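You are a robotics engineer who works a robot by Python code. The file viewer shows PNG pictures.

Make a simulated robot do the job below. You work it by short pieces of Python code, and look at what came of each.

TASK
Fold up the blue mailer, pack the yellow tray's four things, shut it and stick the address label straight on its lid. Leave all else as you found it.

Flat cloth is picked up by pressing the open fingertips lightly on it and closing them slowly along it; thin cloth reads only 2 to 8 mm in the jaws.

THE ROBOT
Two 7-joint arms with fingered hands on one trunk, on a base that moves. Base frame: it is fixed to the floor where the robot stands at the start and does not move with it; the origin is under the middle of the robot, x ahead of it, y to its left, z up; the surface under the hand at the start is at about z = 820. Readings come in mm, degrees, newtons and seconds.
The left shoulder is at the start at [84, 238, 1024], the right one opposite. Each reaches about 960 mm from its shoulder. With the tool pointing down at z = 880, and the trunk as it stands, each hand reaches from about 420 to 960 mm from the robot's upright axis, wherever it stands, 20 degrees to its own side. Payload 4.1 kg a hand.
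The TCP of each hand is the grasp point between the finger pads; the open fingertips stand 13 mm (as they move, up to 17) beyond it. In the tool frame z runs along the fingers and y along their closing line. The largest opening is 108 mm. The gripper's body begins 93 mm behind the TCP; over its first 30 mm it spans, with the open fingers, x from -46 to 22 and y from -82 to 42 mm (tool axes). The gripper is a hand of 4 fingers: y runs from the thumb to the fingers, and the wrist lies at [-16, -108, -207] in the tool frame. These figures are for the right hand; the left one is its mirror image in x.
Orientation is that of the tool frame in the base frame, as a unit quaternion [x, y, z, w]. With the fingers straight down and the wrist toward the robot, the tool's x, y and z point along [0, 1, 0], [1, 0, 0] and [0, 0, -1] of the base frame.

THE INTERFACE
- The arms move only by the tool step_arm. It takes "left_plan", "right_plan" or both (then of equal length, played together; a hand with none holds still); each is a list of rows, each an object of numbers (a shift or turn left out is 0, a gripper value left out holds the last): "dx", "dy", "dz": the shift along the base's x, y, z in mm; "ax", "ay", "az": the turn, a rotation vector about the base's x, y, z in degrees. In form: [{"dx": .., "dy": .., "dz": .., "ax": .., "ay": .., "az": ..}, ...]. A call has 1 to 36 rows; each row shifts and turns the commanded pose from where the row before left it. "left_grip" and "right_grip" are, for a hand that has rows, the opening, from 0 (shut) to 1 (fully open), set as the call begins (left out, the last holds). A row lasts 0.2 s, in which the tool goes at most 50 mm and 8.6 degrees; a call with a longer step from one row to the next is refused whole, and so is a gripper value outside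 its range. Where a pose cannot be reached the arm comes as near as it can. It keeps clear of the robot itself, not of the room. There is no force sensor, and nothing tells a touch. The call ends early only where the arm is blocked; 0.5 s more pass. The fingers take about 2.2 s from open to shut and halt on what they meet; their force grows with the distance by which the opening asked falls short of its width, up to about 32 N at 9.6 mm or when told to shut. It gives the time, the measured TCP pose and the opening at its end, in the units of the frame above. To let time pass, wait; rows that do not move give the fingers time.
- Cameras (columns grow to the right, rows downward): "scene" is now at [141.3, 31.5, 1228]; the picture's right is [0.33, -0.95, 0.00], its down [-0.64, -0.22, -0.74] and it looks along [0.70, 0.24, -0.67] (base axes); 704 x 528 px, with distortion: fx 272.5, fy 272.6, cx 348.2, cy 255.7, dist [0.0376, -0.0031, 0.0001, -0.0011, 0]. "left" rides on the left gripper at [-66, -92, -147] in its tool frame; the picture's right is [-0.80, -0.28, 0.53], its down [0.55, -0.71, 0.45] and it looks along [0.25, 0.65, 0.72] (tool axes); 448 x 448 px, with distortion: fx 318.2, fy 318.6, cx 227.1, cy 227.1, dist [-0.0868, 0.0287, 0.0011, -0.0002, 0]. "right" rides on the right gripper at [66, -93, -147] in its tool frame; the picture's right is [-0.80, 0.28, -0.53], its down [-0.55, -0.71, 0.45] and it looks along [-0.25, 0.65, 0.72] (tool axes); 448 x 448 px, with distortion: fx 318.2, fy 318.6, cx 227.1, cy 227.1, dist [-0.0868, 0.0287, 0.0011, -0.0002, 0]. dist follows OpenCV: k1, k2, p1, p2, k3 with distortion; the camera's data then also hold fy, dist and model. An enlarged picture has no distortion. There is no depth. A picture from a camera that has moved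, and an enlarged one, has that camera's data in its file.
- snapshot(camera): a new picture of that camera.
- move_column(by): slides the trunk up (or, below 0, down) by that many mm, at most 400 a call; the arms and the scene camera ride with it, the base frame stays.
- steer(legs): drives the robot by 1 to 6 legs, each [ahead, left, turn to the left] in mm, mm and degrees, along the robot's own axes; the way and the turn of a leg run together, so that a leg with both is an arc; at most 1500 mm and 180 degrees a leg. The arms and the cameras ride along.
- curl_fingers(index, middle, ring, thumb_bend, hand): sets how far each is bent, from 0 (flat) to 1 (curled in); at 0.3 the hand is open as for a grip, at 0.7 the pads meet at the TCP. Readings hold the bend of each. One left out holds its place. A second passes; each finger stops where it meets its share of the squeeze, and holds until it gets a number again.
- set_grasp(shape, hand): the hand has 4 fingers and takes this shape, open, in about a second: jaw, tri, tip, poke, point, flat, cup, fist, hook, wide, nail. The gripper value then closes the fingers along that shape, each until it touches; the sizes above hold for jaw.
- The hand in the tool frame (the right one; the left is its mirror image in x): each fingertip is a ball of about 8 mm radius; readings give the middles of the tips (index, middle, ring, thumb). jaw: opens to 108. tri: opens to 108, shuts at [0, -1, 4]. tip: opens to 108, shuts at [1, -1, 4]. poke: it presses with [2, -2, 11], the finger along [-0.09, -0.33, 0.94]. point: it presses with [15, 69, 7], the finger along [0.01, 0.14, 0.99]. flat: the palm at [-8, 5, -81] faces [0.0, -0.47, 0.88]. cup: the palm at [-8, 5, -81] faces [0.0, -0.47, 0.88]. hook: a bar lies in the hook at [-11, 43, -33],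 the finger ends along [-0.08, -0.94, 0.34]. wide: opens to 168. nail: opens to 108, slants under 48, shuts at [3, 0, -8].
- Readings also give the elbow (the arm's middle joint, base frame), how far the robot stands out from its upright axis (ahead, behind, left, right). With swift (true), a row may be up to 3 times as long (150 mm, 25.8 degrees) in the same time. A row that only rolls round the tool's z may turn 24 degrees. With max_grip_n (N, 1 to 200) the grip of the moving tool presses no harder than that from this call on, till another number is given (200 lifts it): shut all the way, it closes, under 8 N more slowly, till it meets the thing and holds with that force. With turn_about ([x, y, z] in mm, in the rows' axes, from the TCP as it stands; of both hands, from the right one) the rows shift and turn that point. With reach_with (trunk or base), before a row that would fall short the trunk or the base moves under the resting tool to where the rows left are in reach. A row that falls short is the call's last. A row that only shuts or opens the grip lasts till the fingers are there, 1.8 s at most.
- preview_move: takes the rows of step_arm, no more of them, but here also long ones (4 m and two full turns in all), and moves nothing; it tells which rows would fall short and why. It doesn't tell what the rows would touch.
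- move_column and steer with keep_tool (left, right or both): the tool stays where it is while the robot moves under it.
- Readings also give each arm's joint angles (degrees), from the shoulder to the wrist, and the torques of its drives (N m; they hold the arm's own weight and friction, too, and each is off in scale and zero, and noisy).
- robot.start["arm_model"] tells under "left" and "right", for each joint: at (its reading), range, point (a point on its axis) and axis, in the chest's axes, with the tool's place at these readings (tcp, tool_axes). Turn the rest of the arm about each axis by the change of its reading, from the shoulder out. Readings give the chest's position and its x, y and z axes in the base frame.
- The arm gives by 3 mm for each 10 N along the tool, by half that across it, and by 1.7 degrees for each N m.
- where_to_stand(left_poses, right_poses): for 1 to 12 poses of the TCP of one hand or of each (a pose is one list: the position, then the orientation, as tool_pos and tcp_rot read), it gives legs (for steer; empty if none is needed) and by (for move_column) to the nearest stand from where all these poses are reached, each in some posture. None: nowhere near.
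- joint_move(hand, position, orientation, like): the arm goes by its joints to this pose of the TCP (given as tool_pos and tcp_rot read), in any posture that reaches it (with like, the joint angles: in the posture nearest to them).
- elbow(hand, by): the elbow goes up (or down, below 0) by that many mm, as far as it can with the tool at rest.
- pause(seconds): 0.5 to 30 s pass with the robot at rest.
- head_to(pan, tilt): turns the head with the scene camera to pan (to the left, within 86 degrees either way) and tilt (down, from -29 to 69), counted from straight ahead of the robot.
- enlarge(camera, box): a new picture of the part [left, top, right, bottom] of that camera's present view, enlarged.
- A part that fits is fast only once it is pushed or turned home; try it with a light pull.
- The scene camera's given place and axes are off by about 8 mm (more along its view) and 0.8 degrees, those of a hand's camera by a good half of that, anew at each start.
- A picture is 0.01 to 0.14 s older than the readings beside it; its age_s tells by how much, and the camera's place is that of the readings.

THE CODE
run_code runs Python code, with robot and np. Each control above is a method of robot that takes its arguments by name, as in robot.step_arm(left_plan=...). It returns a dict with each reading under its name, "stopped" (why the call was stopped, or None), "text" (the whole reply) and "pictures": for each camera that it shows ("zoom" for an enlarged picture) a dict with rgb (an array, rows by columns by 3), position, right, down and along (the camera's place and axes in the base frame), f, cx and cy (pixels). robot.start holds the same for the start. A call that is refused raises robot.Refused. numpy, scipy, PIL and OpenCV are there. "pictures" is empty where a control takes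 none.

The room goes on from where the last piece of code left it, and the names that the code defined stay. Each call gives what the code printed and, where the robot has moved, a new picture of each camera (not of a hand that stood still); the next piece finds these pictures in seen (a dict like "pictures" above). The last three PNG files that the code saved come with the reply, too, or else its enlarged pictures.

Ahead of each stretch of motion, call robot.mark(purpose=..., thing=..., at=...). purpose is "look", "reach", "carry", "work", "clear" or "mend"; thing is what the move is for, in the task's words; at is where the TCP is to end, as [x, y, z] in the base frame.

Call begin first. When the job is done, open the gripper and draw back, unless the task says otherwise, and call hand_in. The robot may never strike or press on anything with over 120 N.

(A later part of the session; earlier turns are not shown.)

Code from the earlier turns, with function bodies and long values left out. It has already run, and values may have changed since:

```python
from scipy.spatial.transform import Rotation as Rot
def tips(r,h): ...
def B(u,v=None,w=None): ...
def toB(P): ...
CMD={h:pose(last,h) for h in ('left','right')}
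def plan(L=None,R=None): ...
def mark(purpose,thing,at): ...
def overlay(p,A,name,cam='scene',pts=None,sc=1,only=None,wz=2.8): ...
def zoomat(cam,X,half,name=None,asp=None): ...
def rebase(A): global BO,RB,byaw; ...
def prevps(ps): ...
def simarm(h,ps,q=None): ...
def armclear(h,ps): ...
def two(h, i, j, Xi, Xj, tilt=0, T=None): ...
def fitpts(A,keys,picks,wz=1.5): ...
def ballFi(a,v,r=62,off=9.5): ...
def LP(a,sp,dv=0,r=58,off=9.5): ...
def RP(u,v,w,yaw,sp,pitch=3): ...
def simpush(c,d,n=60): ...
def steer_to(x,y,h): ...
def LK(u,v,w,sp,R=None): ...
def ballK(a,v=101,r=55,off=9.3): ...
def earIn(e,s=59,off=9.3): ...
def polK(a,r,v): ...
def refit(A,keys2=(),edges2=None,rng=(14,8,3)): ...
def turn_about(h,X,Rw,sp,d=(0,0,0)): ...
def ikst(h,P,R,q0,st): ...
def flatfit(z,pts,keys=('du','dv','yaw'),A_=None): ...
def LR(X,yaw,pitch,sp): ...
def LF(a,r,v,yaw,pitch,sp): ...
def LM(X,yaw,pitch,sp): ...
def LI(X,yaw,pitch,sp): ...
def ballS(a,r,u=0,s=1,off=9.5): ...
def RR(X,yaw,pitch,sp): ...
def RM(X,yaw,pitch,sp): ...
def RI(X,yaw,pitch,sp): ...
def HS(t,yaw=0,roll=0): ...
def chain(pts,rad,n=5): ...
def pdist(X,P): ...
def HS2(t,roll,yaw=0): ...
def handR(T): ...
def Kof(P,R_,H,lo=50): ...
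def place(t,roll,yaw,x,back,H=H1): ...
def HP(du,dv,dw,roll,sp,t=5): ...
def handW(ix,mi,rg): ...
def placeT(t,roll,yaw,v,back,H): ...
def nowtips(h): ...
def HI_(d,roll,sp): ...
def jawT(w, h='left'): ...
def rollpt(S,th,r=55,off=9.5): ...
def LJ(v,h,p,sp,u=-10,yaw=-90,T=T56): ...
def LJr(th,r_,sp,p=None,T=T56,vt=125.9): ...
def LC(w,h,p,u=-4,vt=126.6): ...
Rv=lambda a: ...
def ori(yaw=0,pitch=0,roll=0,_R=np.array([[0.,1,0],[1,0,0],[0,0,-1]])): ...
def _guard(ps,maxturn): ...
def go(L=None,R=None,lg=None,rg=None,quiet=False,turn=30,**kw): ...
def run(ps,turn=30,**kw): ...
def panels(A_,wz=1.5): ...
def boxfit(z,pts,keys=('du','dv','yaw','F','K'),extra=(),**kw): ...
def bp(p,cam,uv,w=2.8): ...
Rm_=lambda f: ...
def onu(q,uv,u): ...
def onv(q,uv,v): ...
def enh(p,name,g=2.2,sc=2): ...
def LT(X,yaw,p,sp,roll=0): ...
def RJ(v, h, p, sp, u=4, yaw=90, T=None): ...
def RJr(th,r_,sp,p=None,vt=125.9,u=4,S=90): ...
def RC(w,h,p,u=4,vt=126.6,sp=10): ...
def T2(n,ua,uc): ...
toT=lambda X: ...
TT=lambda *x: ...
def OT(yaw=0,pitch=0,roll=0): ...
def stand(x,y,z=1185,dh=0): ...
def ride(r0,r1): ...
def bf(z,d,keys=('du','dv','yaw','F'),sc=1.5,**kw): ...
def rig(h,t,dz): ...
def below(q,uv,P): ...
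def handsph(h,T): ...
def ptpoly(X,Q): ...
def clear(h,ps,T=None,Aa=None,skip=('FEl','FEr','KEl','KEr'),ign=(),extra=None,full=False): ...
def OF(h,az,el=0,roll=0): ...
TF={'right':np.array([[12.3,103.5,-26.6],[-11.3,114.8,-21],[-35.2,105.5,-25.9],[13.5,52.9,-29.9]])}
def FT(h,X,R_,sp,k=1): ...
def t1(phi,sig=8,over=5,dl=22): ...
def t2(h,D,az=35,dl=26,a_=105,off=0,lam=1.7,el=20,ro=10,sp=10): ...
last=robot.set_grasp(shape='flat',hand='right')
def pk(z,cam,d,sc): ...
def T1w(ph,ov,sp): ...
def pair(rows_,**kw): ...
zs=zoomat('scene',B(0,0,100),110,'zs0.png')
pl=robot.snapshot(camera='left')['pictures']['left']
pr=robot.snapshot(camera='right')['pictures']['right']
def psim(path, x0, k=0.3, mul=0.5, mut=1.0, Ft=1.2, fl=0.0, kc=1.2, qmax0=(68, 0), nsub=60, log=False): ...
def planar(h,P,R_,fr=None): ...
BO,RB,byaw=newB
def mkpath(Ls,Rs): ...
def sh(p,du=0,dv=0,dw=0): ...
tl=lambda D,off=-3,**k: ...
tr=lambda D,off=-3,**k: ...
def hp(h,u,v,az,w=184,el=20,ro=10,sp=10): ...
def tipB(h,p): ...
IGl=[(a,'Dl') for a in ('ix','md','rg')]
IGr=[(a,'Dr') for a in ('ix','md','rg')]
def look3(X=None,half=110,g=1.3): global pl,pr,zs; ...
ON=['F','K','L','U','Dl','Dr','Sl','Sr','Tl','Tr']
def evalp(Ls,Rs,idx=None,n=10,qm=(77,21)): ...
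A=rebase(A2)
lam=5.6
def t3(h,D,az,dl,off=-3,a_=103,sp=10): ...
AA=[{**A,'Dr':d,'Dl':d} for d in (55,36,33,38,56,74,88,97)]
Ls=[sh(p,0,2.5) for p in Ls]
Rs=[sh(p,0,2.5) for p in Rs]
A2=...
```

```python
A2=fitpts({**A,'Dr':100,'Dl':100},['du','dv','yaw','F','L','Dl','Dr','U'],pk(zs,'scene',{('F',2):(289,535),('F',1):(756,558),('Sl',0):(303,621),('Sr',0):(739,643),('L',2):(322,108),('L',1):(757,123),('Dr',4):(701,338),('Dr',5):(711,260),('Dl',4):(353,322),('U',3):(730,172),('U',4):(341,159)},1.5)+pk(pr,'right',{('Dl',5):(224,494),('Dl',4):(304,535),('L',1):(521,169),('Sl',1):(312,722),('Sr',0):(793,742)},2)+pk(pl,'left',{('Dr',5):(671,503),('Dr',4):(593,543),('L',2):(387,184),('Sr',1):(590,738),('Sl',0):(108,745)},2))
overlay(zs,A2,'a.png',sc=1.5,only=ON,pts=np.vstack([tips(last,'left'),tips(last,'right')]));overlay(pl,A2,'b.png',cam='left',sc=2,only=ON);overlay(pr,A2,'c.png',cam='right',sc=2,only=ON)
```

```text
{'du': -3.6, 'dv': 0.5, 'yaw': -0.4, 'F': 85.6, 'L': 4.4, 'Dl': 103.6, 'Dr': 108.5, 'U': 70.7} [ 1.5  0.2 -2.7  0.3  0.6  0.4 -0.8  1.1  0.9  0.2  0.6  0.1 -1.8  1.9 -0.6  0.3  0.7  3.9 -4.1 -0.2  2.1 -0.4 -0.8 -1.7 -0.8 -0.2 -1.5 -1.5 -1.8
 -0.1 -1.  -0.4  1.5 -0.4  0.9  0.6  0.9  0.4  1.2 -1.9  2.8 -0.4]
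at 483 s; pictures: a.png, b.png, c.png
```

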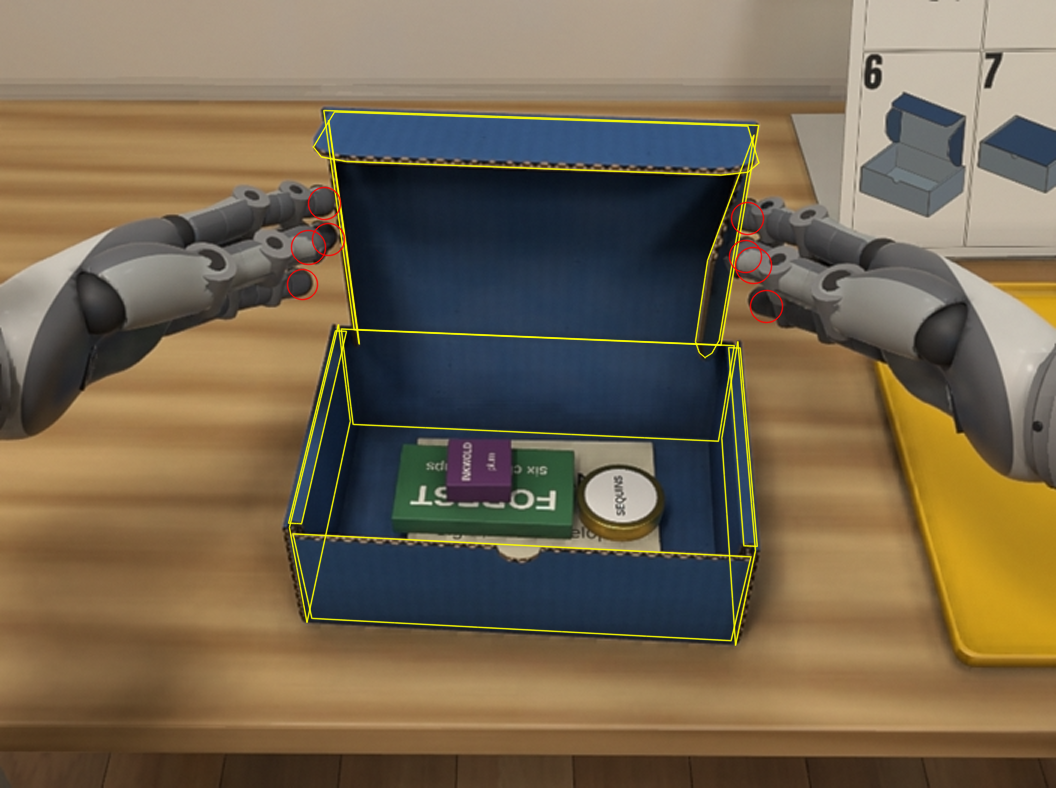

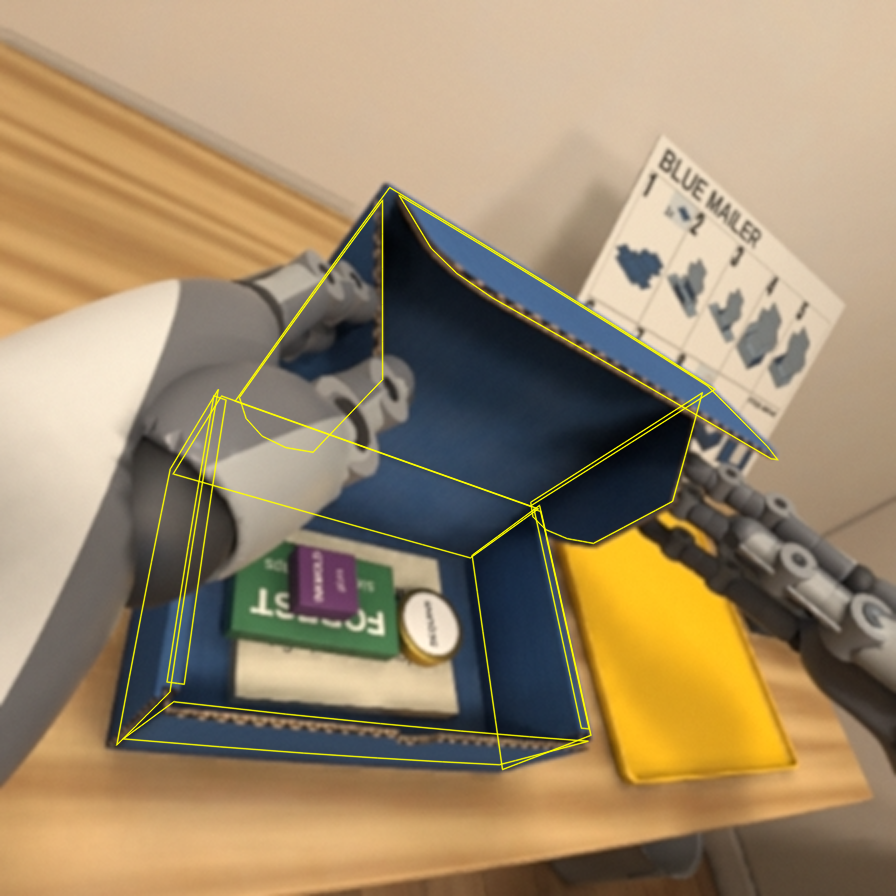

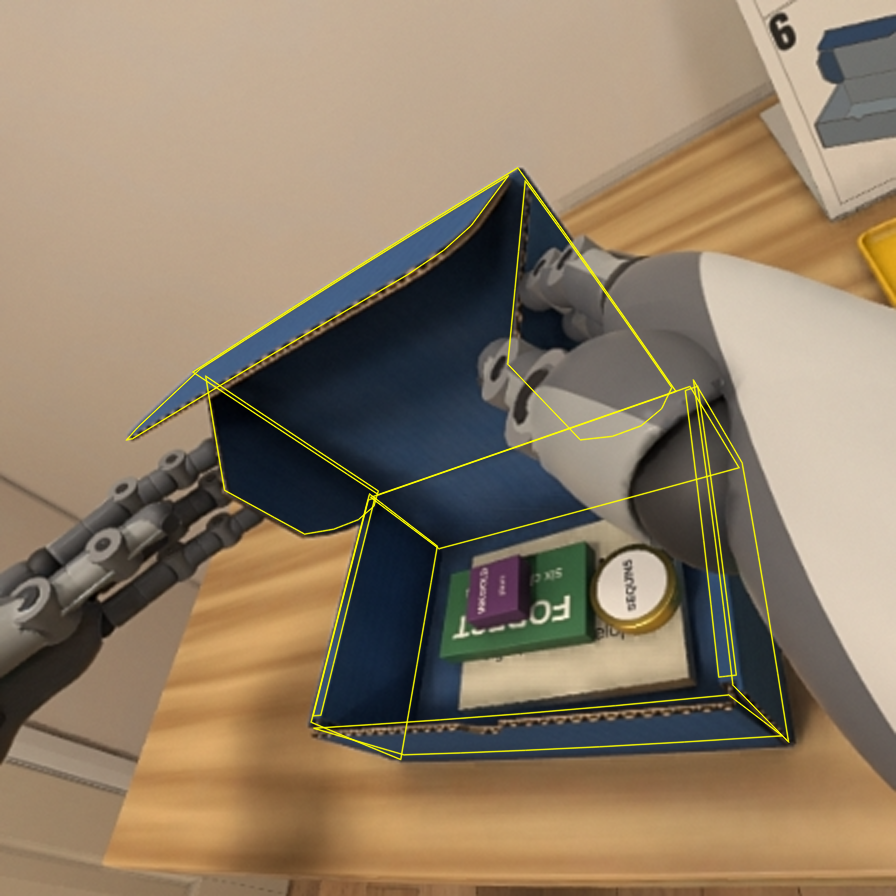

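```python
A=rebase(A2);print(toT(BO),byaw)
HU_,HH_=76.0,79.0
def tolid(X,lam):
    l=np.radians(lam);du,dh=HU_-X[0],X[2]-HH_;return np.array([du*np.sin(l)+dh*np.cos(l),du*np.cos(l)-dh*np.sin(l),X[1]])
def fromlid(a,p,v,lam):
    l=np.radians(lam);return np.array([HU_-a*np.sin(l)-p*np.cos(l),v,HH_+a*np.cos(l)-p*np.sin(l)])
lam0=A['L']+0.6
c0={h:tolid(tipB(h,CMD[h]),lam0) for h in ('left','right')};print(c0)
sched=[(10,38,12,1.5,1),(17,42,14,3,2),(25,46,17,3,3),(33,50,20,3,3),(41,53,23,3,3),(47,55,25,3,3),(52,55,25,3,3)]
def dragp(h,lam,az,ro,dn,lag,out=0):
    a,p,v=c0[h];X=fromlid(a,p,v+np.sign(v)*out,lam)+[lag,0,-dn]
    return FT(h,X,OF(h,az,20,ro),10)
Ls=[dragp('left',*s,out=min(2,i)) for i,s in enumerate(sched)];Rs=[dragp('right',*s,out=min(2,i)) for i,s in enumerate(sched)]
AA=[{**A,'L':s[0]-0.6} for s in sched]
print([tipB('left',p) for p in Ls]);print(toB(Ls[-1][0]+TF['left']@Ls[-1][1].T).round(0))
print(clear('left',Ls,Aa=AA,ign=IGl));print(clear('right',Rs,Aa=AA,ign=IGr))
print(prevps({'left':[p[:2] for p in Ls],'right':[p[:2] for p in Rs]})[:100],armclear('left',[p[:2] for p in Ls]),armclear('right',[p[:2] for p in Rs]))
for h,p in (('left',Ls[-1]),('right',Rs[-1])): print([tolid(x,52).round(0) for x in toB(p[0]+TF[h]@p[1].T)])
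```

```text
[ 136.24 -452.8     0.  ] 8.188074044837766
{'left': array([102.11,  39.62, 105.5 ]), 'right': array([ 101.99,   38.33, -101.1 ])}
[array([ 20.2, 105.5, 171.2]), array([ 10.3, 106.5, 162.1]), array([ -0.1, 107.5, 151.8]), array([ -9.8, 107.5, 140.1]), array([-17.9, 107.5, 127.1]), array([-22.7, 107.5, 116.7]), array([-25.9, 107.5, 107.6])]
[[-39. 104. 131.]
 [-26. 108. 108.]
 [-29. 126.  90.]
 [-86. 123. 134.]]
[(25, 'ix4', 'U'), (25, 'ix4', 'U'), (22, 'th5', 'U'), (20, 'th5', 'U'), (18, 'th5', 'U'), (14, 'rg5', 'Tl'), (7, 'rg5', 'Tl')]
[(23, 'ix4', 'U'), (23, 'ix4', 'U'), (19, 'th5', 'U'), (16, 'th5', 'U'), (14, 'th5', 'U'), (12, 'rg5', 'Tr'), (4, 'rg5', 'Tr')]
every row is in reach
left fingertips at the last pose, as now bent (base frame): [[373.0, 466.0, 95 (205, array([ 16.,  51., -21., 125.,  88., -50.,  39.])) (213, array([ 38.,  74., -69., 131.,  41.,  -9.,  91.]))
[array([122.,  30., 104.]), array([ 98.,  40., 108.]), array([ 90.,  56., 126.]), array([161.,  56., 123.])]
[array([ 122.,   29., -100.]), array([  98.,   39., -103.]), array([  89.,   55., -122.]), array([ 161.,   55., -119.])]
at 483 s; pictures: scene
```

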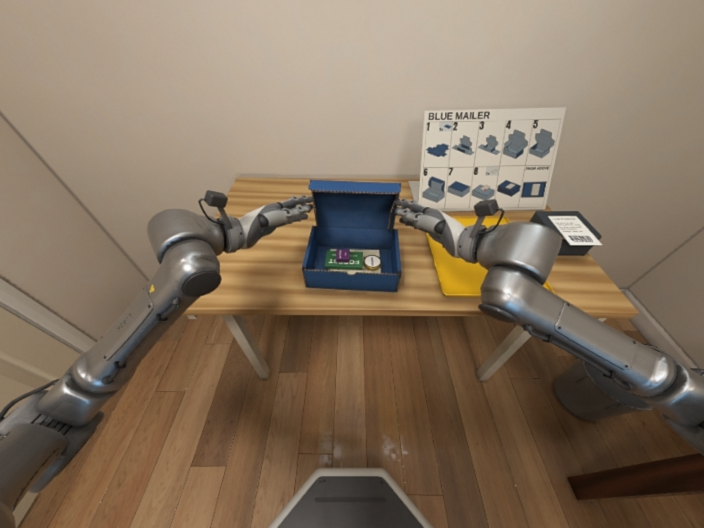

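```python
sched=[(10,37,10,1.5,1,19),(17,41,10,3,2,18),(25,45,10,3,3,16),(33,49,11,3,3,14),(40,52,12,3,3,13),(46,54,13,3,3,12),(51,55,14,3,3,12)]
def dragp(h,lam,az,ro,dn,lag,el,out=0):
    a,p,v=c0[h];X=fromlid(a,p,v+np.sign(v)*out,lam)+[lag,0,-dn]
    return FT(h,X,OF(h,az,el,ro),10)
Ls=[dragp('left',*s) for s in sched];Rs=[dragp('right',*s) for s in sched]
AA=[{**A,'L':s[0]-0.6} for s in sched]
print([toB(p[0]+TF['left']@p[1].T).round(0).tolist() for p in (Ls[2],Ls[-1])])
cl,cr=clear('left',Ls,Aa=AA,ign=IGl),clear('right',Rs,Aa=AA,ign=IGr);print(cl,cr)
assert min(c[0] for c in cl[:3]+cr[:3])>8
mark('work','lid of the blue mailer',Rs[2][0])
run({'left':[p[:2] for p in Ls[:3]],'right':[p[:2] for p in Rs[:3]]});look3()
```

```text
[[[-9.0, 105.0, 177.0], [-0.0, 106.0, 152.0], [-10.0, 119.0, 132.0], [-58.0, 112.0, 185.0]], [[-36.0, 107.0, 134.0], [-25.0, 105.0, 109.0], [-31.0, 120.0, 88.0], [-84.0, 124.0, 136.0]]]
[(25, 'ix4', 'U'), (24, 'th5', 'U'), (20, 'th5', 'U'), (19, 'th5', 'U'), (17, 'th5', 'U'), (10, 'rg5', 'Sl'), (2, 'rg5', 'Tl')] [(23, 'ix4', 'U'), (22, 'th5', 'U'), (18, 'th5', 'U'), (16, 'th5', 'U'), (14, 'th5', 'U'), (9, 'rg5', 'Tr'), (0, 'rg5', 'Sr')]
t 485.0 stopped None
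  left B [-114.7   91.5  167.7] err [ 0.8 -2.2 -0.6] [-0.2 -0.1  0.2] flat 103.7 q [15, 44, -19, 132, 70, -47, 70]
     tips [[-7.7, 102.2, 177.2], [0.8, 102.7, 151.2], [-9.3, 116.8, 131.5], [-56.9, 110.8, 184.8]]
  right B [-112.3  -90.1  168.6] err [ 2.  -0.7 -0.1] [-0.3 -0.  -0.4] flat 0.0 q [18, 57, -37, 136, 40, -31, 101]
     tips [[-8.5, -97.9, 177.6], [3.6, -101.9, 153.2], [-7.2, -116.2, 130.7], [-54.4, -109.4, 185.3]]
  elbows [-477.  466.  102.] [-404. -562.  164.]
at 485 s; pictures: scene, right, left, a.png, b.png, c.png
```

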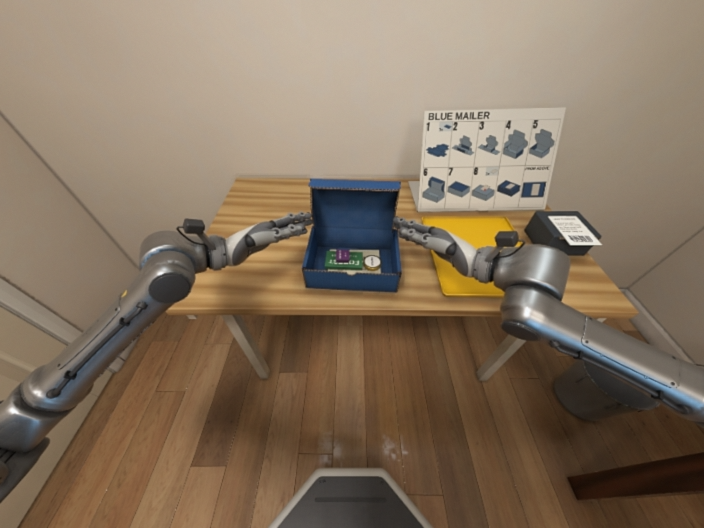

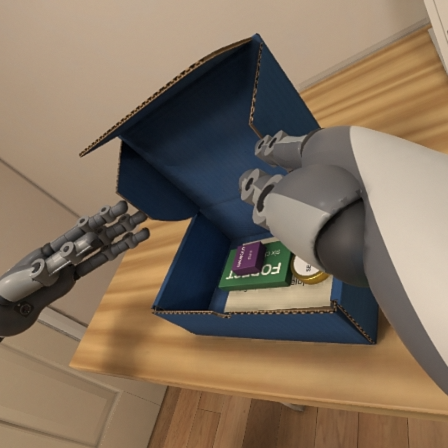

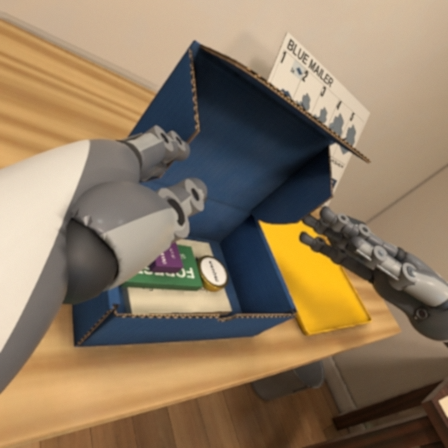

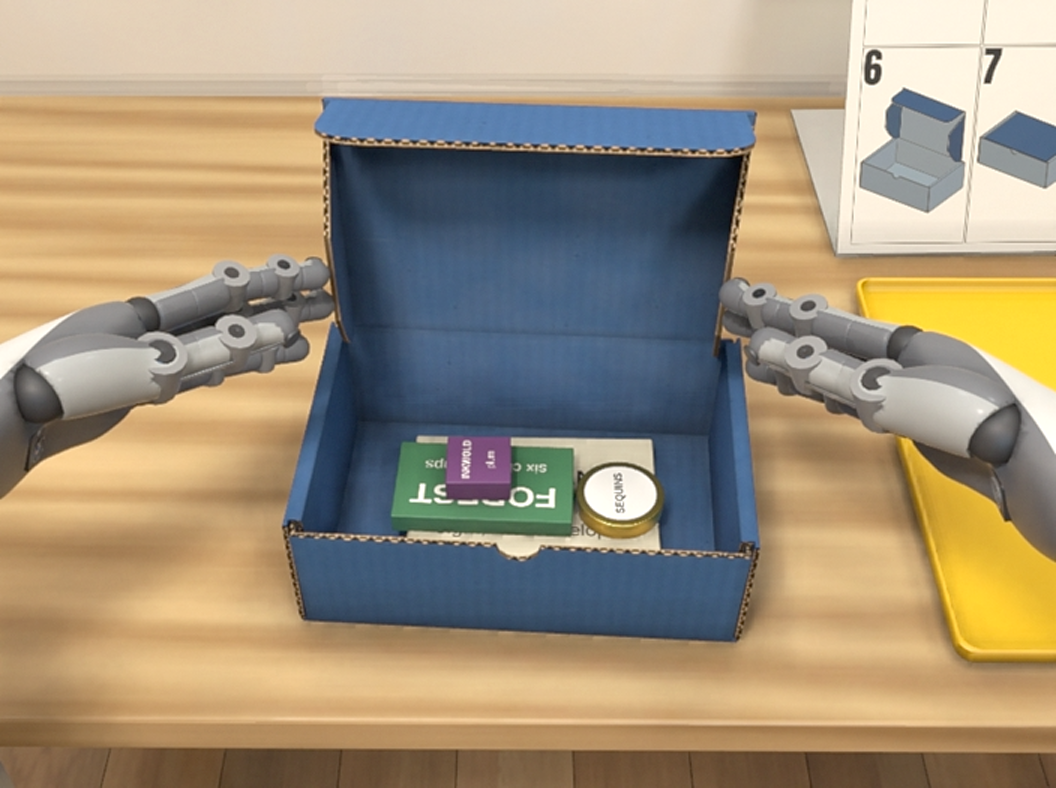

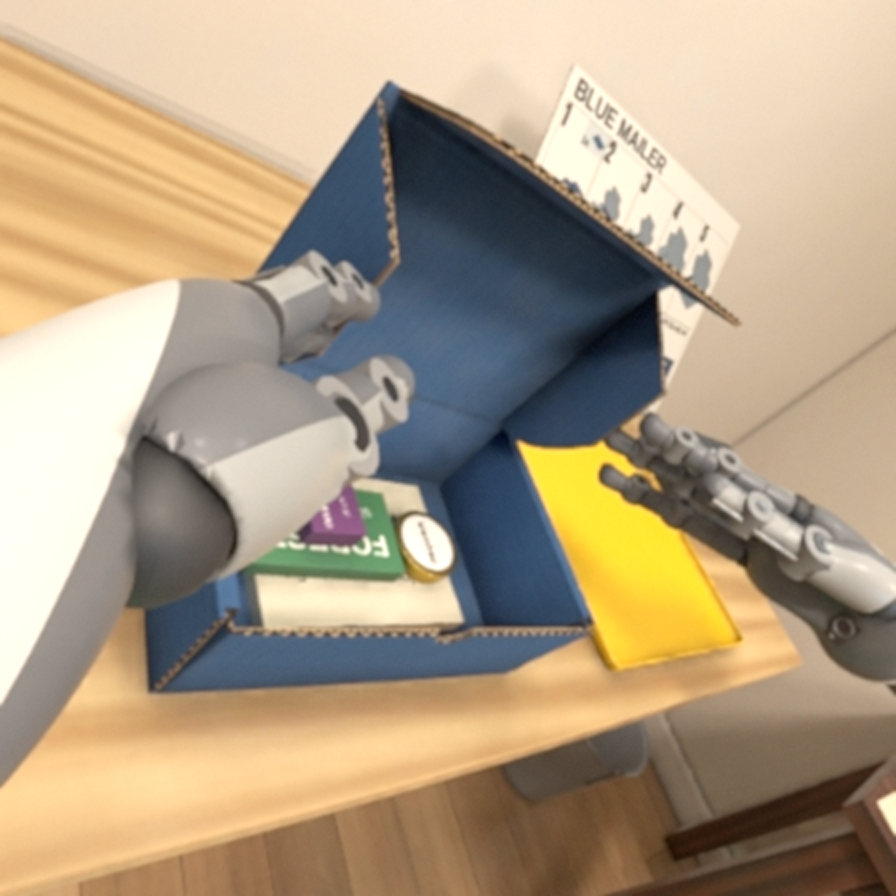

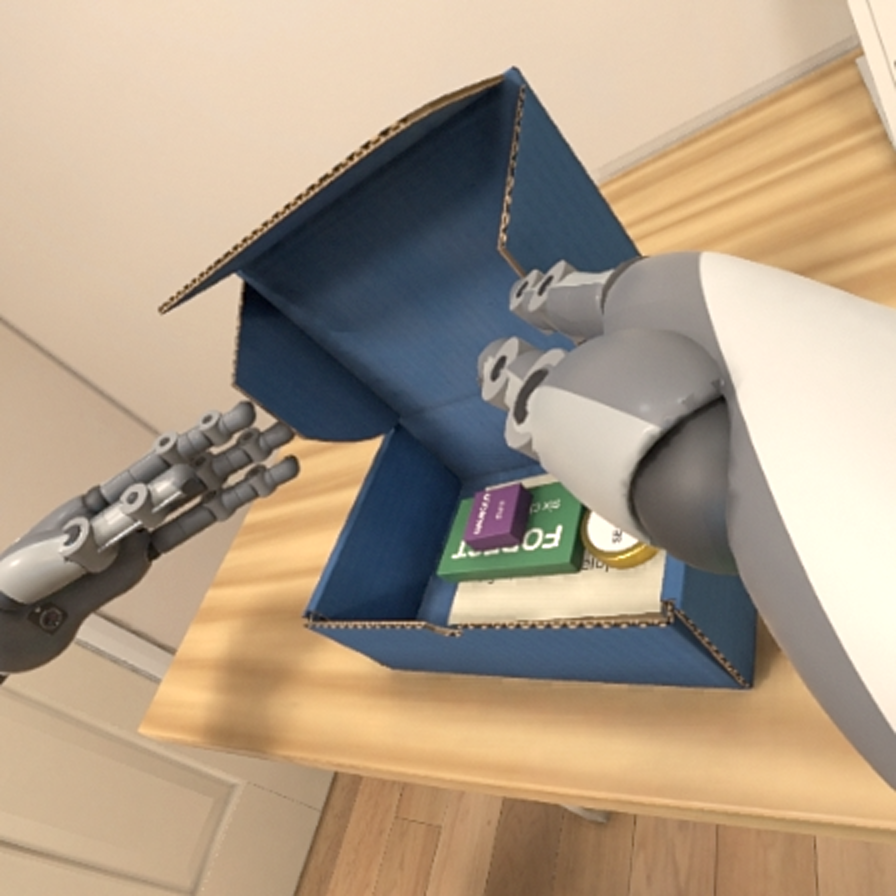

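```python
A2=fitpts({**A,'Dr':100,'Dl':100},['du','dv','yaw','F','L','Dl','Dr','U'],pk(zs,'scene',{('F',2):(289,532),('F',1):(756,555),('Sl',0):(303,618),('Sr',0):(738,640),('L',2):(323,98),('L',1):(755,112),('Dl',5):(329,236),('Dr',5):(735,252),('U',3):(730,154),('U',4):(342,140)},1.5)+pk(pr,'right',{('Dl',5):(236,385),('Dr',5):(502,246),('L',1):(515,67),('Sl',1):(306,614),('Sr',0):(751,686)},2)+pk(pl,'left',{('Dr',5):(664,392),('Dl',5):(398,262),('L',2):(390,81),('Sr',1):(592,625),('Sl',0):(152,690)},2))
TP=np.vstack([tips(last,'left'),tips(last,'right')])
overlay(zs,A2,'a.png',sc=1.5,only=ON,pts=TP)
z1=zoomat('left',tips(last,'right')[1],60,'z1.png');z2=zoomat('right',tips(last,'left')[1],60,'z2.png')
overlay(z1,A2,'b.png',cam='left',sc=1,only=ON,pts=TP);overlay(z2,A2,'c.png',cam='right',sc=1,only=ON,pts=TP)
print([tolid(x,A2['L']+.6).round(0) for x in toB(TP)])
```

```text
{'du': -2.0, 'dv': 0.3, 'yaw': 0.1, 'F': 86.1, 'L': 2.4, 'Dl': 97.9, 'Dr': 99.3, 'U': 69.6} [ 1.1  0.4 -2.9  0.1  0.1  1.2 -0.4  1.5  0.4  0.9  0.8  1.  -0.3  1.  -1.3  0.6 -4.2 -0.5  1.6 -0.  -1.3 -2.  -0.1 -0.6 -0.5 -1.2 -0.5 -0.9 -0.1
 -0.8  1.5  0.6  0.5 -0.1  1.3  0.8  1.9 -2.9  0.9 -0.1]
[array([102.,  79., 102.]), array([ 76.,  71., 103.]), array([ 57.,  82., 117.]), array([113., 127., 111.]), array([103.,  79., -98.]), array([  78.,   68., -102.]), array([  56.,   80., -116.]), array([ 113.,  125., -109.])]
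at 485 s; pictures: z2.png, b.png, c.png
```

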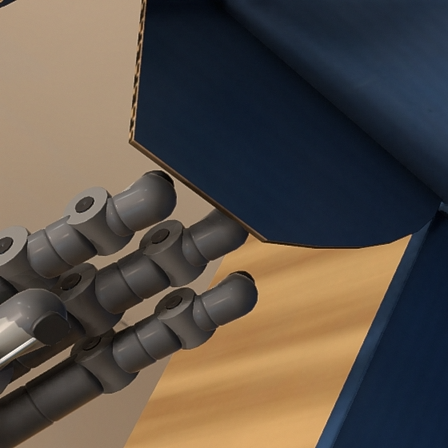

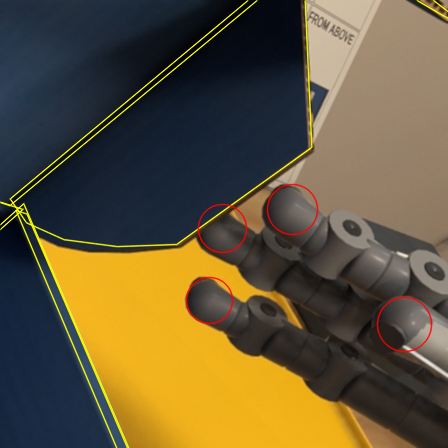

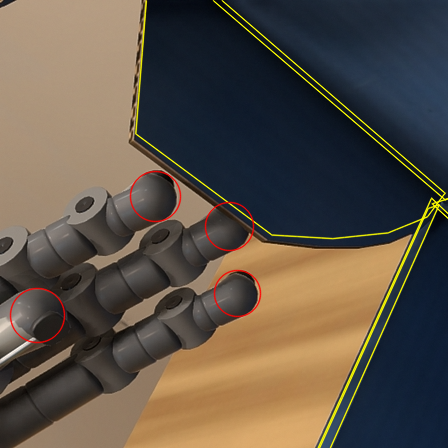

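```python
A=rebase(A2);print(toT(BO),byaw)
S_,N_=handsph('right',last['right_fingertips']);print([(n,s.round(0).tolist()) for n,s in zip(N_,S_)])
def Ry_(d): return Rot.from_euler('y',d,degrees=True).as_matrix()
FD=np.array([0,.7705,.6374])
def cradle(h,lam,azL,elL,roL,D=100,ath=112,pre=0,info=False):
    s=-1 if h=='right' else 1
    RL=RB.T@OF(h,azL,elL,roL)     # hand axes in the upright lid frame (u,v,up), hinge edge at u=0,v=s*105
    T=np.array(TF[h])@RL.T;f=RL@FD;D_=np.radians(D);e=np.array([-np.sin(D_),s*np.cos(D_),0]);n=np.array([np.cos(D_),s*np.sin(D_),0])
    def place(st): return np.array([0,s*105,ath])+st*e+9.4*n-T[3]
    def gap(st):
        P=place(st);o=[]
        for k in range(3):
            t=P+T[k]-[0,s*105,0];f2=f[:2]/np.linalg.norm(f[:2]);al=t[:2]@f2;nn=np.array([s*f2[1],-s*f2[0]])
            d=-(t[:2]@nn) if al>0 else np.linalg.norm(t[:2])
            o.append((d-9.9,al,t[2]-f[2]*max(al,0)/np.linalg.norm(f[:2])))
        return np.array(o)
    sts=np.arange(5,68,.25);g=np.array([gap(x)[:,0].min() for x in sts]);i=np.argmax(g<-pre) if (g<-pre).any() else len(sts)-1
    P=place(sts[i]);M=Ry_(-lam)
    pose_=(B(np.array([HU_,0,HH_])+M@P),RB@M@RL)
    if info: print(h,lam,'thumb s',sts[i],'fingers gap,overlap,a',gap(sts[i]).round(0).tolist())
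    return pose_
for az,el,ro,D in [(35,20,10,105),(35,20,0,105),(40,20,0,100),(40,20,10,105),(40,10,5,105),(45,20,5,100),(55,28,5,95),(65,28,5,95)]:
    print(az,el,ro,D,end=' ');cradle('right',3,az,el,ro,D,info=True)
```

```text
[ 134.24 -452.37    0.  ] 8.287249436222535
[('ix0', [11.0, 31.0, -84.0, 11.0]), ('ix1', [12.0, 49.0, -69.0, 9.0]), ('ix2', [12.0, 68.0, -55.0, 10.0]), ('ix3', [13.0, 80.0, -45.0, 8.0]), ('ix4', [13.0, 91.0, -35.0, 8.0]), ('ix5', [13.0, 101.0, -23.0, 8.0]), ('md0', [-10.0, 35.0, -87.0, 11.0]), ('md1', [-10.0, 55.0, -70.0, 9.0]), ('md2', [-10.0, 76.0, -53.0, 10.0]), ('md3', [-10.0, 90.0, -44.0, 8.0]), ('md4', [-10.0, 103.0, -33.0, 8.0]), ('md5', [-10.0, 115.0, -21.0, 8.0]), ('rg0', [-32.0, 32.0, -83.0, 11.0]), ('rg1', [-33.0, 51.0, -69.0, 9.0]), ('rg2', [-34.0, 69.0, -54.0, 10.0]), ('rg3', [-35.0, 82.0, -46.0, 8.0]), ('rg4', [-36.0, 94.0, -37.0, 8.0]), ('rg5', [-37.0, 106.0, -26.0, 8.0]), ('th0', [2.0, -42.0, -108.0, 16.0]), ('th1', [5.0, -18.0, -88.0, 14.0]), ('th2', [8.0, 5.0, -68.0, 11.0]), ('th3', [10.0, 21.0, -56.0, 10.0]), ('th4', [12.0, 37.0, -43.0, 10.0]), ('th5', [14.0, 54.0, -30.0, 8.0]), ('palm', [5.0, 14.0, -102.0, 19.0]), ('palm', [5.0, -12.0, -117.0, 19.0]), ('palm', [5.0, -38.0, -134.0, 19.0]), ('palm', [-13.0, 14.0, -102.0, 19.0]), ('palm', [-13.0, -12.0, -117.0, 19.0]), ('palm', [-13.0, -38.0, -134.0, 19.0]), ('palm', [-31.0, 14.0, -102.0, 19.0]), ('palm', [-31.0, -12.0, -117.0, 19.0]), ('palm', [-31.0, -38.0, -134.0, 19.0]), ('cuff', [-14.0, -62.0, -155.0, 32.0]), ('cuff', [-15.0, -82.0, -178.0, 36.0]), ('wrist', [-16.0, -108.0, -207.0, 48.0]), ('cam', [68.0, -98.0, -153.0, 22.0])]
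35 20 10 105 right 3 thumb s 33.5 fingers gap,overlap,a [[-0.0, 11.0, 106.0], [7.0, 15.0, 82.0], [9.0, -3.0, 57.0]]
35 20 0 105 right 3 thumb s 33.75 fingers gap,overlap,a [[-0.0, 9.0, 100.0], [3.0, 13.0, 75.0], [2.0, -5.0, 52.0]]
40 20 0 100 right 3 thumb s 33.75 fingers gap,overlap,a [[-0.0, 9.0, 100.0], [3.0, 13.0, 75.0], [2.0, -5.0, 52.0]]
40 20 10 105 right 3 thumb s 30.5 fingers gap,overlap,a [[-0.0, 15.0, 107.0], [7.0, 19.0, 83.0], [9.0, 1.0, 57.0]]
40 10 5 105 right 3 thumb s 31.0 fingers gap,overlap,a [[-0.0, 15.0, 109.0], [5.0, 23.0, 85.0], [5.0, 9.0, 61.0]]
45 20 5 100 right 3 thumb s 31.0 fingers gap,overlap,a [[-0.0, 14.0, 104.0], [5.0, 17.0, 79.0], [5.0, -1.0, 54.0]]
55 28 5 95 right 3 thumb s 28.5 fingers gap,overlap,a [[-0.0, 15.0, 102.0], [5.0, 14.0, 75.0], [6.0, -6.0, 51.0]]
65 28 5 95 right 3 thumb s 24.5 fingers gap,overlap,a [[-0.0, 20.0, 104.0], [5.0, 20.0, 78.0], [5.0, -1.0, 51.0]]
at 485 s; pictures: none, as the robot has not moved
```

```python
lam0=A['L']+0.6
def appr(h):
    s=-1 if h=='right' else 1;c=cradle(h,lam0,40,15,3,D=106,ath=117,pre=0,info=True)+(10,)
    X=tipB(h,c);R1=c[1]
    return [FT(h,(-3,s*140,160),OF(h,44,16,8),16),FT(h,(12,s*168,168),OF(h,43,16,6),16),FT(h,(50,s*176,X[2]-1),R1,18),sh(c,0,s*50)[:2]+(14,),sh(c,0,s*24)[:2]+(12,),sh(c,0,0)[:2]+(8,)]
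AL,AR=appr('left'),appr('right')
print([tipB('left',p) for p in AL],[tipB('right',p) for p in AR])
ps=plan(AL,AR);print(len(ps['left']))
for d in (45,58,70):
    print(d,clear('right',ps['right'],Aa={**A,'Dl':d,'Dr':d}))
print(prevps(ps)[:60])
sch=[(8,40,16,3,106,114),(14,41,18,3,105,110),(21,43,20,3,104,107),(28,46,23,3,102,106),(35,50,26,3,100,106),(42,55,29,3,97,106),(48,60,32,3,92,108)]
Ls=[cradle('left',l,az,el,ro,D,at_,pre=2) for l,az,el,ro,D,at_ in sch];Rs=[cradle('right',l,az,el,ro,D,at_,pre=2,info=True) for l,az,el,ro,D,at_ in sch]
AA=[{**A,'L':s[0]-.6,'Dl':s[4],'Dr':s[4]} for s in sch]
IG2=lambda n:[(a,b) for a in ('ix','md','rg') for b in ('L',n)]+[('th5',n)]
print(clear('right',Rs,Aa=AA,ign=IG2('Dr')))
print([toB(p[0]+p[1]@np.array([-16,-108,-207])).round(0) for p in Rs])
full={'left':ps['left']+Ls,'right':ps['right']+Rs}
print(prevps(full)[:200])
for h in full:
    print(armclear(h,full[h]));print(np.array([q for q,_ in simarm(h,full[h])]).round(0)[::2])
```

```text
left 2.963871732588356 thumb s 30.5 fingers gap,overlap,a [[-0.0, 15.0, 111.0], [4.0, 21.0, 86.0], [3.0, 5.0, 62.0]]
right 2.963871732588356 thumb s 30.5 fingers gap,overlap,a [[-0.0, 15.0, 111.0], [4.0, 21.0, 86.0], [3.0, 5.0, 62.0]]
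[array([ -3., 140., 160.]), array([ 12., 168., 168.]), array([ 50. , 176. , 160.1]), array([ 96.5, 152.3, 161.1]), array([ 96.5, 126.3, 161.1]), array([ 96.5, 102.3, 161.1])] [array([  -3., -140.,  160.]), array([  12., -168.,  168.]), array([  50. , -176. ,  160.1]), array([  96.5, -152.3,  161.1]), array([  96.5, -126.3,  161.1]), array([  96.5, -102.3,  161.1])]
16
45 [(31, 'md4', 'Dr'), (24, 'md5', 'Dr'), (14, 'md5', 'Dr'), (8, 'md5', 'Dr'), (8, 'md5', 'Dr'), (9, 'ix5', 'Dr'), (18, 'ix5', 'Dr'), (16, 'th5', 'Dr'), (5, 'th5', 'Dr'), (2, 'th5', 'Dr'), (1, 'th4', 'Dr'), (-10, 'th4', 'Dr'), (-5, 'th5', 'Dr'), (1, 'th5', 'Dr'), (-1, 'ix1', 'Dr'), (-6, 'ix1', 'Dr')]
58 [(17, 'md4', 'Dr'), (9, 'md5', 'Dr'), (5, 'md5', 'Dr'), (11, 'md5', 'Dr'), (16, 'ix5', 'Dr'), (23, 'ix5', 'Dr'), (32, 'ix5', 'Dr'), (23, 'th5', 'Dr'), (17, 'th5', 'Dr'), (17, 'th5', 'Dr'), (14, 'th5', 'Dr'), (5, 'th5', 'Dr'), (-5, 'th5', 'Dr'), (-11, 'th4', 'Dr'), (-5, 'th4', 'Dr'), (-2, 'ix4', 'L')]
70 [(5, 'md5', 'Dr'), (1, 'md5', 'Dr'), (11, 'md5', 'Dr'), (21, 'ix5', 'Dr'), (29, 'ix5', 'Dr'), (37, 'ix5', 'Dr'), (43, 'th5', 'Dr'), (35, 'th5', 'Dr'), (31, 'th5', 'Dr'), (29, 'th5', 'Dr'), (25, 'th5', 'Dr'), (14, 'th5', 'Dr'), (3, 'th5', 'Dr'), (-4, 'th5', 'Dr'), (-7, 'th5', 'Dr'), (-8, 'th4', 'Dr')]
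every row is in reach
left fingertips at the last pose, as n
right 8 thumb s 32.75 fingers gap,overlap,a [[-2.0, 13.0, 107.0], [2.0, 19.0, 83.0], [1.0, 2.0, 58.0]]
right 14 thumb s 32.75 fingers gap,overlap,a [[-2.0, 13.0, 102.0], [2.0, 18.0, 77.0], [1.0, 0.0, 52.0]]
right 21 thumb s 32.25 fingers gap,overlap,a [[-2.0, 13.0, 98.0], [2.0, 17.0, 73.0], [1.0, -1.0, 48.0]]
right 28 thumb s 31.75 fingers gap,overlap,a [[-2.0, 13.0, 96.0], [2.0, 15.0, 70.0], [2.0, -4.0, 46.0]]
right 35 thumb s 30.75 fingers gap,overlap,a [[-2.0, 14.0, 95.0], [2.0, 14.0, 69.0], [2.0, -5.0, 45.0]]
right 42 thumb s 29.75 fingers gap,overlap,a [[-2.0, 14.0, 94.0], [2.0, 13.0, 67.0], [3.0, -7.0, 44.0]]
right 48 thumb s 29.75 fingers gap,overlap,a [[-2.0, 13.0, 95.0], [2.0, 11.0, 67.0], [5.0, -11.0, 45.0]]
[(15, 'th4', 'Dr'), (15, 'th4', 'Dr'), (15, 'th4', 'Dr'), (15, 'th4', 'Dr'), (15, 'th4', 'Dr'), (15, 'th4', 'Dr'), (14, 'th4', 'Dr')]
[array([-135., -283.,  204.]), array([-144., -286.,  186.]), array([-149., -290.,  166.]), array([-152., -297.,  154.]), array([-152., -304.,  145.]), array([-151., -312.,  139.]), array([-152., -318.,  140.])]
every row is in reach
left fingertips at the last pose, as now bent (base frame): [[431.0, 468.0, 967.0], [453.0, 476.0, 951.0], [453.0, 493.0, 932.0], [385.0, 476.0, 949.0]]
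right fingertips at the l
(139, array([ 18.,  45., -26., 116.,  86., -32.,  13.]))
[[ 14.  46. -16. 131.  74. -47.  69.]
 [ 13.  48. -13. 130.  79. -47.  68.]
 [ 14.  48. -11. 127.  81. -46.  67.]
 [ 16.  44. -12. 122.  79. -44.  65.]
 [ 19.  42. -14. 119.  78. -44.  66.]
 [ 22.  40. -16. 116.  76. -45.  66.]
 [ 23.  38. -18. 117.  71. -44.  70.]
 [ 23.  36. -19. 118.  68. -45.  72.]
 [ 21.  35. -21. 119.  65. -41.  68.]
 [ 18.  38. -23. 119.  71. -34.  51.]
 [ 17.  42. -25. 117.  81. -30.  31.]
 [ 18.  45. -26. 116.  86. -32.  13.]]
(143, array([ 21.,  56., -48., 119.,  33.,  -8.,  67.]))
[[ 18.  61. -38. 136.  40. -26. 104.]
 [ 19.  69. -41. 136.  37. -18. 111.]
 [ 19.  71. -41. 133.  39. -14. 114.]
 [ 18.  65. -38. 128.  40. -15. 110.]
 [ 22.  61. -38. 125.  44. -18. 105.]
 [ 24.  57. -37. 122.  48. -21. 101.]
 [ 24.  52. -35. 123.  46. -26. 100.]
 [ 24.  47. -33. 123.  45. -30.  98.]
 [ 20.  44. -32. 123.  41. -30.  94.]
 [ 17.  45. -35. 122.  38. -21.  83.]
 [ 18.  51. -41. 120.  37. -12.  74.]
 [ 21.  56. -48. 119.  33.  -8.  67.]]
at 485 s; pictures: scene
```

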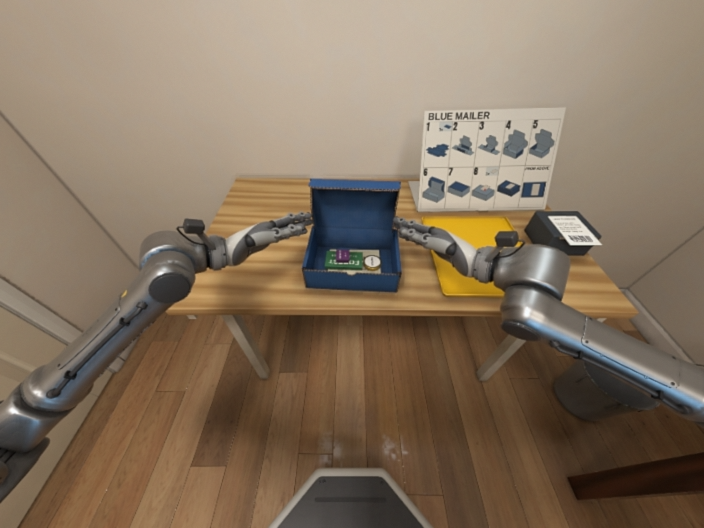

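```python
def appr(h):
    s=-1 if h=='right' else 1;c=cradle(h,lam0,40,15,3,D=106,ath=117,pre=0)+(10,)
    X=tipB(h,c);R1=c[1]
    return [FT(h,(-4,s*140,159),OF(h,44,16,8),20),FT(h,(10,s*172,162),OF(h,43,16,6),20),FT(h,(50,s*183,X[2]),R1,24),sh(c,-8,s*64)[:2]+(22,),sh(c,1,s*30)[:2]+(17,),sh(c,0,0)[:2]+(10,)]
AL,AR=appr('left'),appr('right')
ps=plan(AL,AR);print(len(ps['left']))
print(clear('right',ps['right'],Aa={**A,'Dl':50,'Dr':50}))
mark('mend','lid and dust flaps of the blue mailer',AR[-1][0])
run(ps);look3()
```

```text
13
[(24, 'md4', 'Dr'), (16, 'md5', 'Dr'), (9, 'md5', 'Dr'), (16, 'md5', 'Dr'), (20, 'ix5', 'Dr'), (30, 'th5', 'Dr'), (18, 'th5', 'Dr'), (12, 'th5', 'Dr'), (2, 'th4', 'Dr'), (-9, 'th4', 'Dr'), (-7, 'th4', 'Dr'), (1, 'th4', 'Dr'), (-2, 'ix2', 'Dr')]
t 488.2 stopped None
  left B [-15.2  77.2 180.8] err [ 1.4 -1.7 -0.3] [-0.   0.1  0.4] flat 103.7 q [24, 36, -21, 119, 65, -44, 74]
     tips [[89.9, 101.3, 186.7], [97.6, 101.2, 160.1], [86.1, 111.0, 139.8], [42.6, 105.8, 195.6]]
  right B [-14.6 -80.3 180.2] err [ 2.  -1.4 -0.9] [-0.2  0.3 -0.4] flat 0.0 q [24, 48, -35, 123, 41, -30, 103]
     tips [[88.7, -102.9, 185.2], [97.1, -104.7, 160.9], [86.1, -114.5, 137.1], [41.7, -109.3, 195.3]]
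  elbows [-413.  420.   93.] [-360. -518.  137.]
at 489 s; pictures: scene, right, left, a.png, b.png, c.png
```

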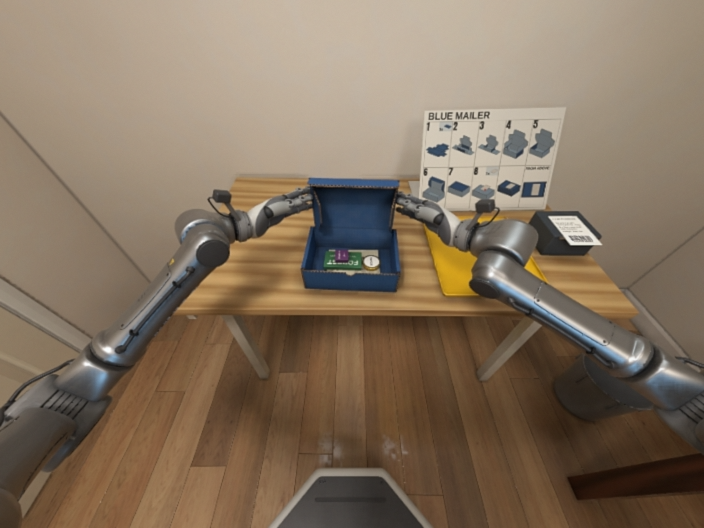

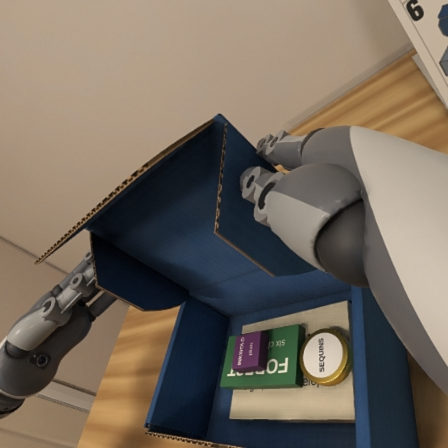

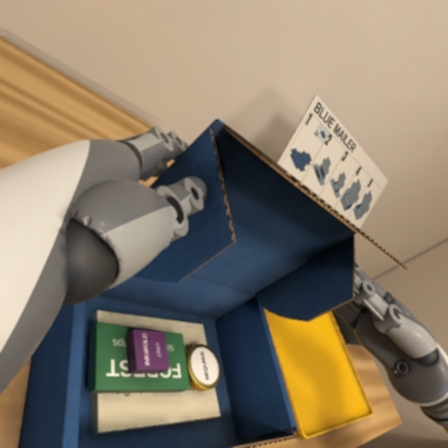

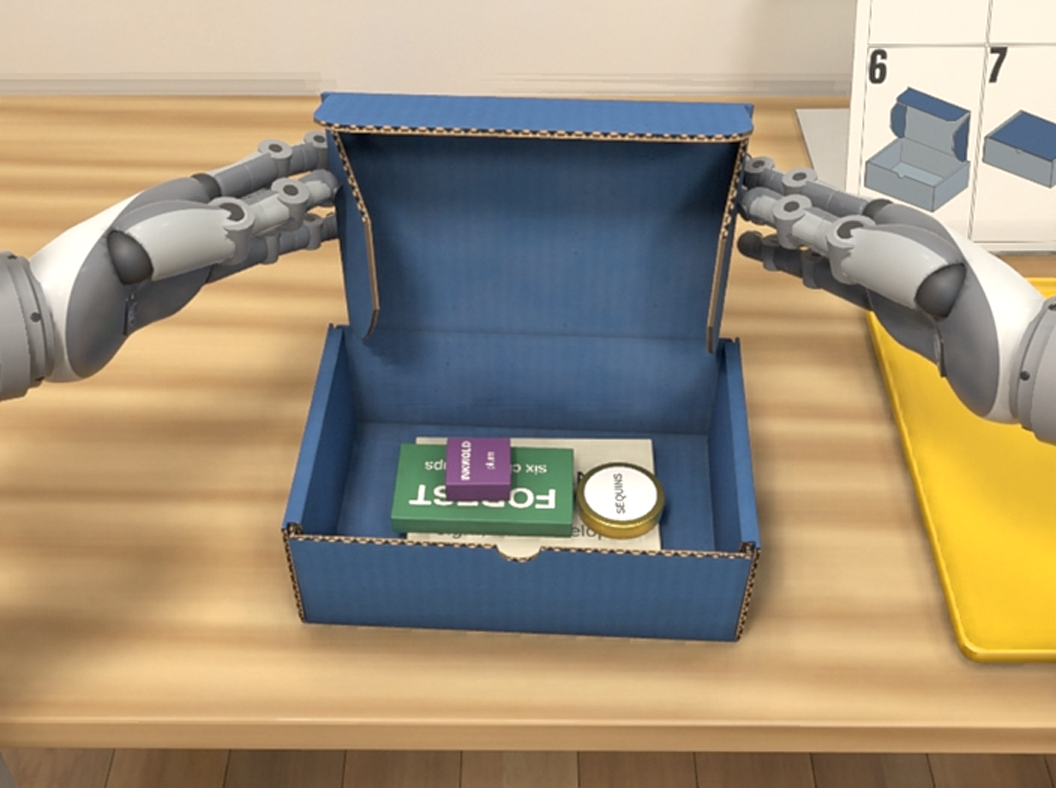

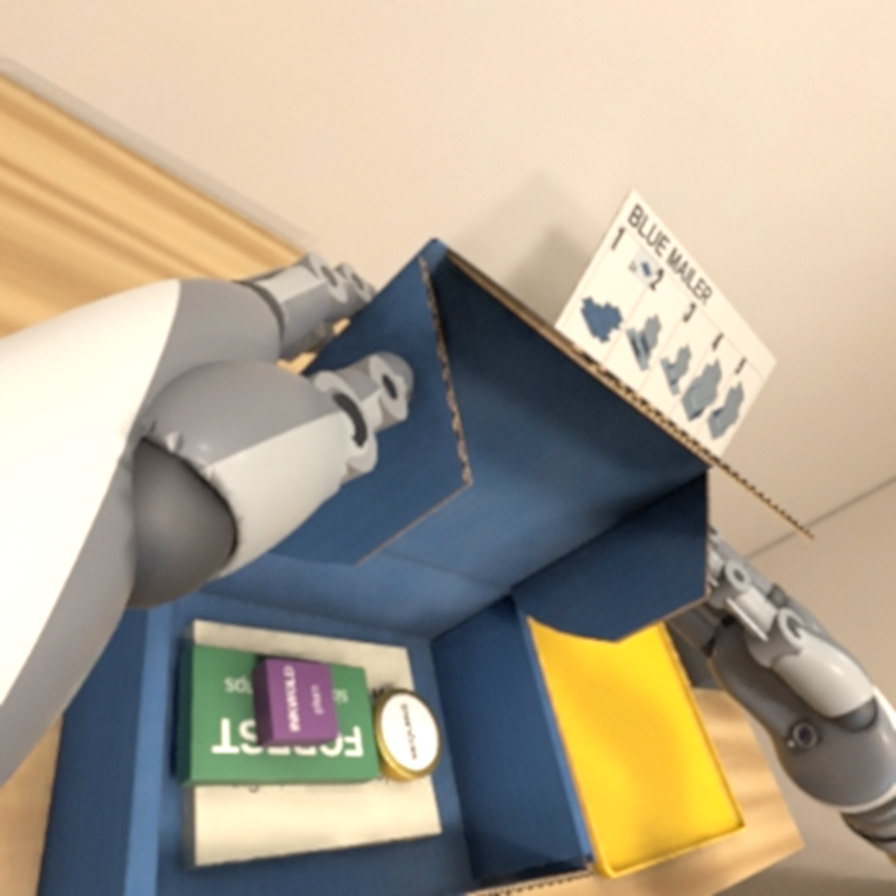

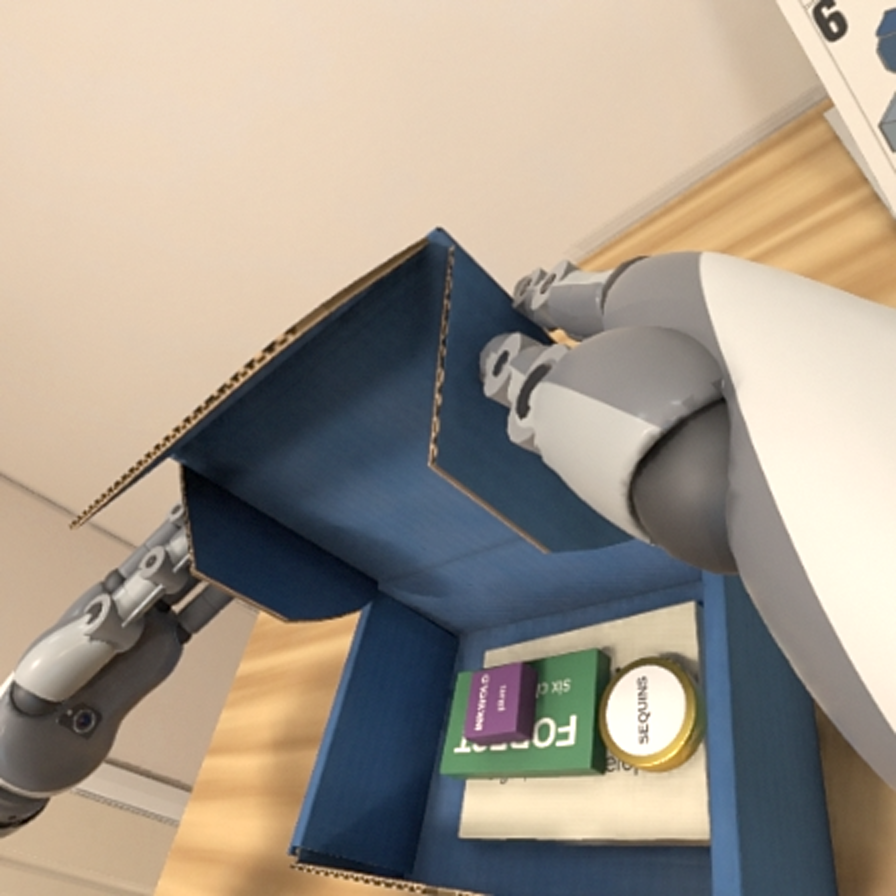

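```python
A2=fitpts({**A,'Dr':103,'Dl':112},['du','dv','yaw','F','L','Dl','Dr','U'],pk(zs,'scene',{('F',2):(287,536),('F',1):(756,555),('Sl',0):(302,623),('Sr',0):(739,640),('L',2):(322,92),('L',1):(753,104),('Dl',5):(368,221),('Dl',4):(376,308),('Dr',5):(722,236),('Dr',4):(710,326),('U',3):(728,139),('U',4):(341,128)},1.5)+pk(pr,'right',{('Dl',5):(193,572),('Dl',4):(288,621),('Dr',5):(432,463),('Dr',4):(550,552),('L',1):(438,228),('Sl',1):(290,855)},2)+pk(pl,'left',{('Dr',5):(705,598),('Dr',4):(617,642),('Dl',5):(470,484),('Dl',4):(357,562),('L',2):(435,238)},2))
TP=np.vstack([tips(last,'left'),tips(last,'right')])
overlay(zs,A2,'a.png',sc=1.5,only=ON,pts=TP)
```

```text
{'du': -1.1, 'dv': 2.7, 'yaw': 0.6, 'F': 86.1, 'L': 0.1, 'Dl': 114.9, 'Dr': 103.3, 'U': 69.6} [ 1.9  0.4 -2.4  0.2  0.6  0.5 -0.3  1.5 -0.   1.5  0.1  1.2  0.4  1.4  0.8  1.7 -0.4  2.2 -0.7  1.2 -4.1 -0.3  1.5 -0.1 -0.2  0.5  0.1  0.8  0.3
 -0.3  0.7 -0.2  0.4 -0.6  0.3 -0.9  2.9 -2.9 -0.1 -2.   0.3 -1.6  0.2 -0.5  1.5 -0.6]
at 489 s; pictures: a.png
```

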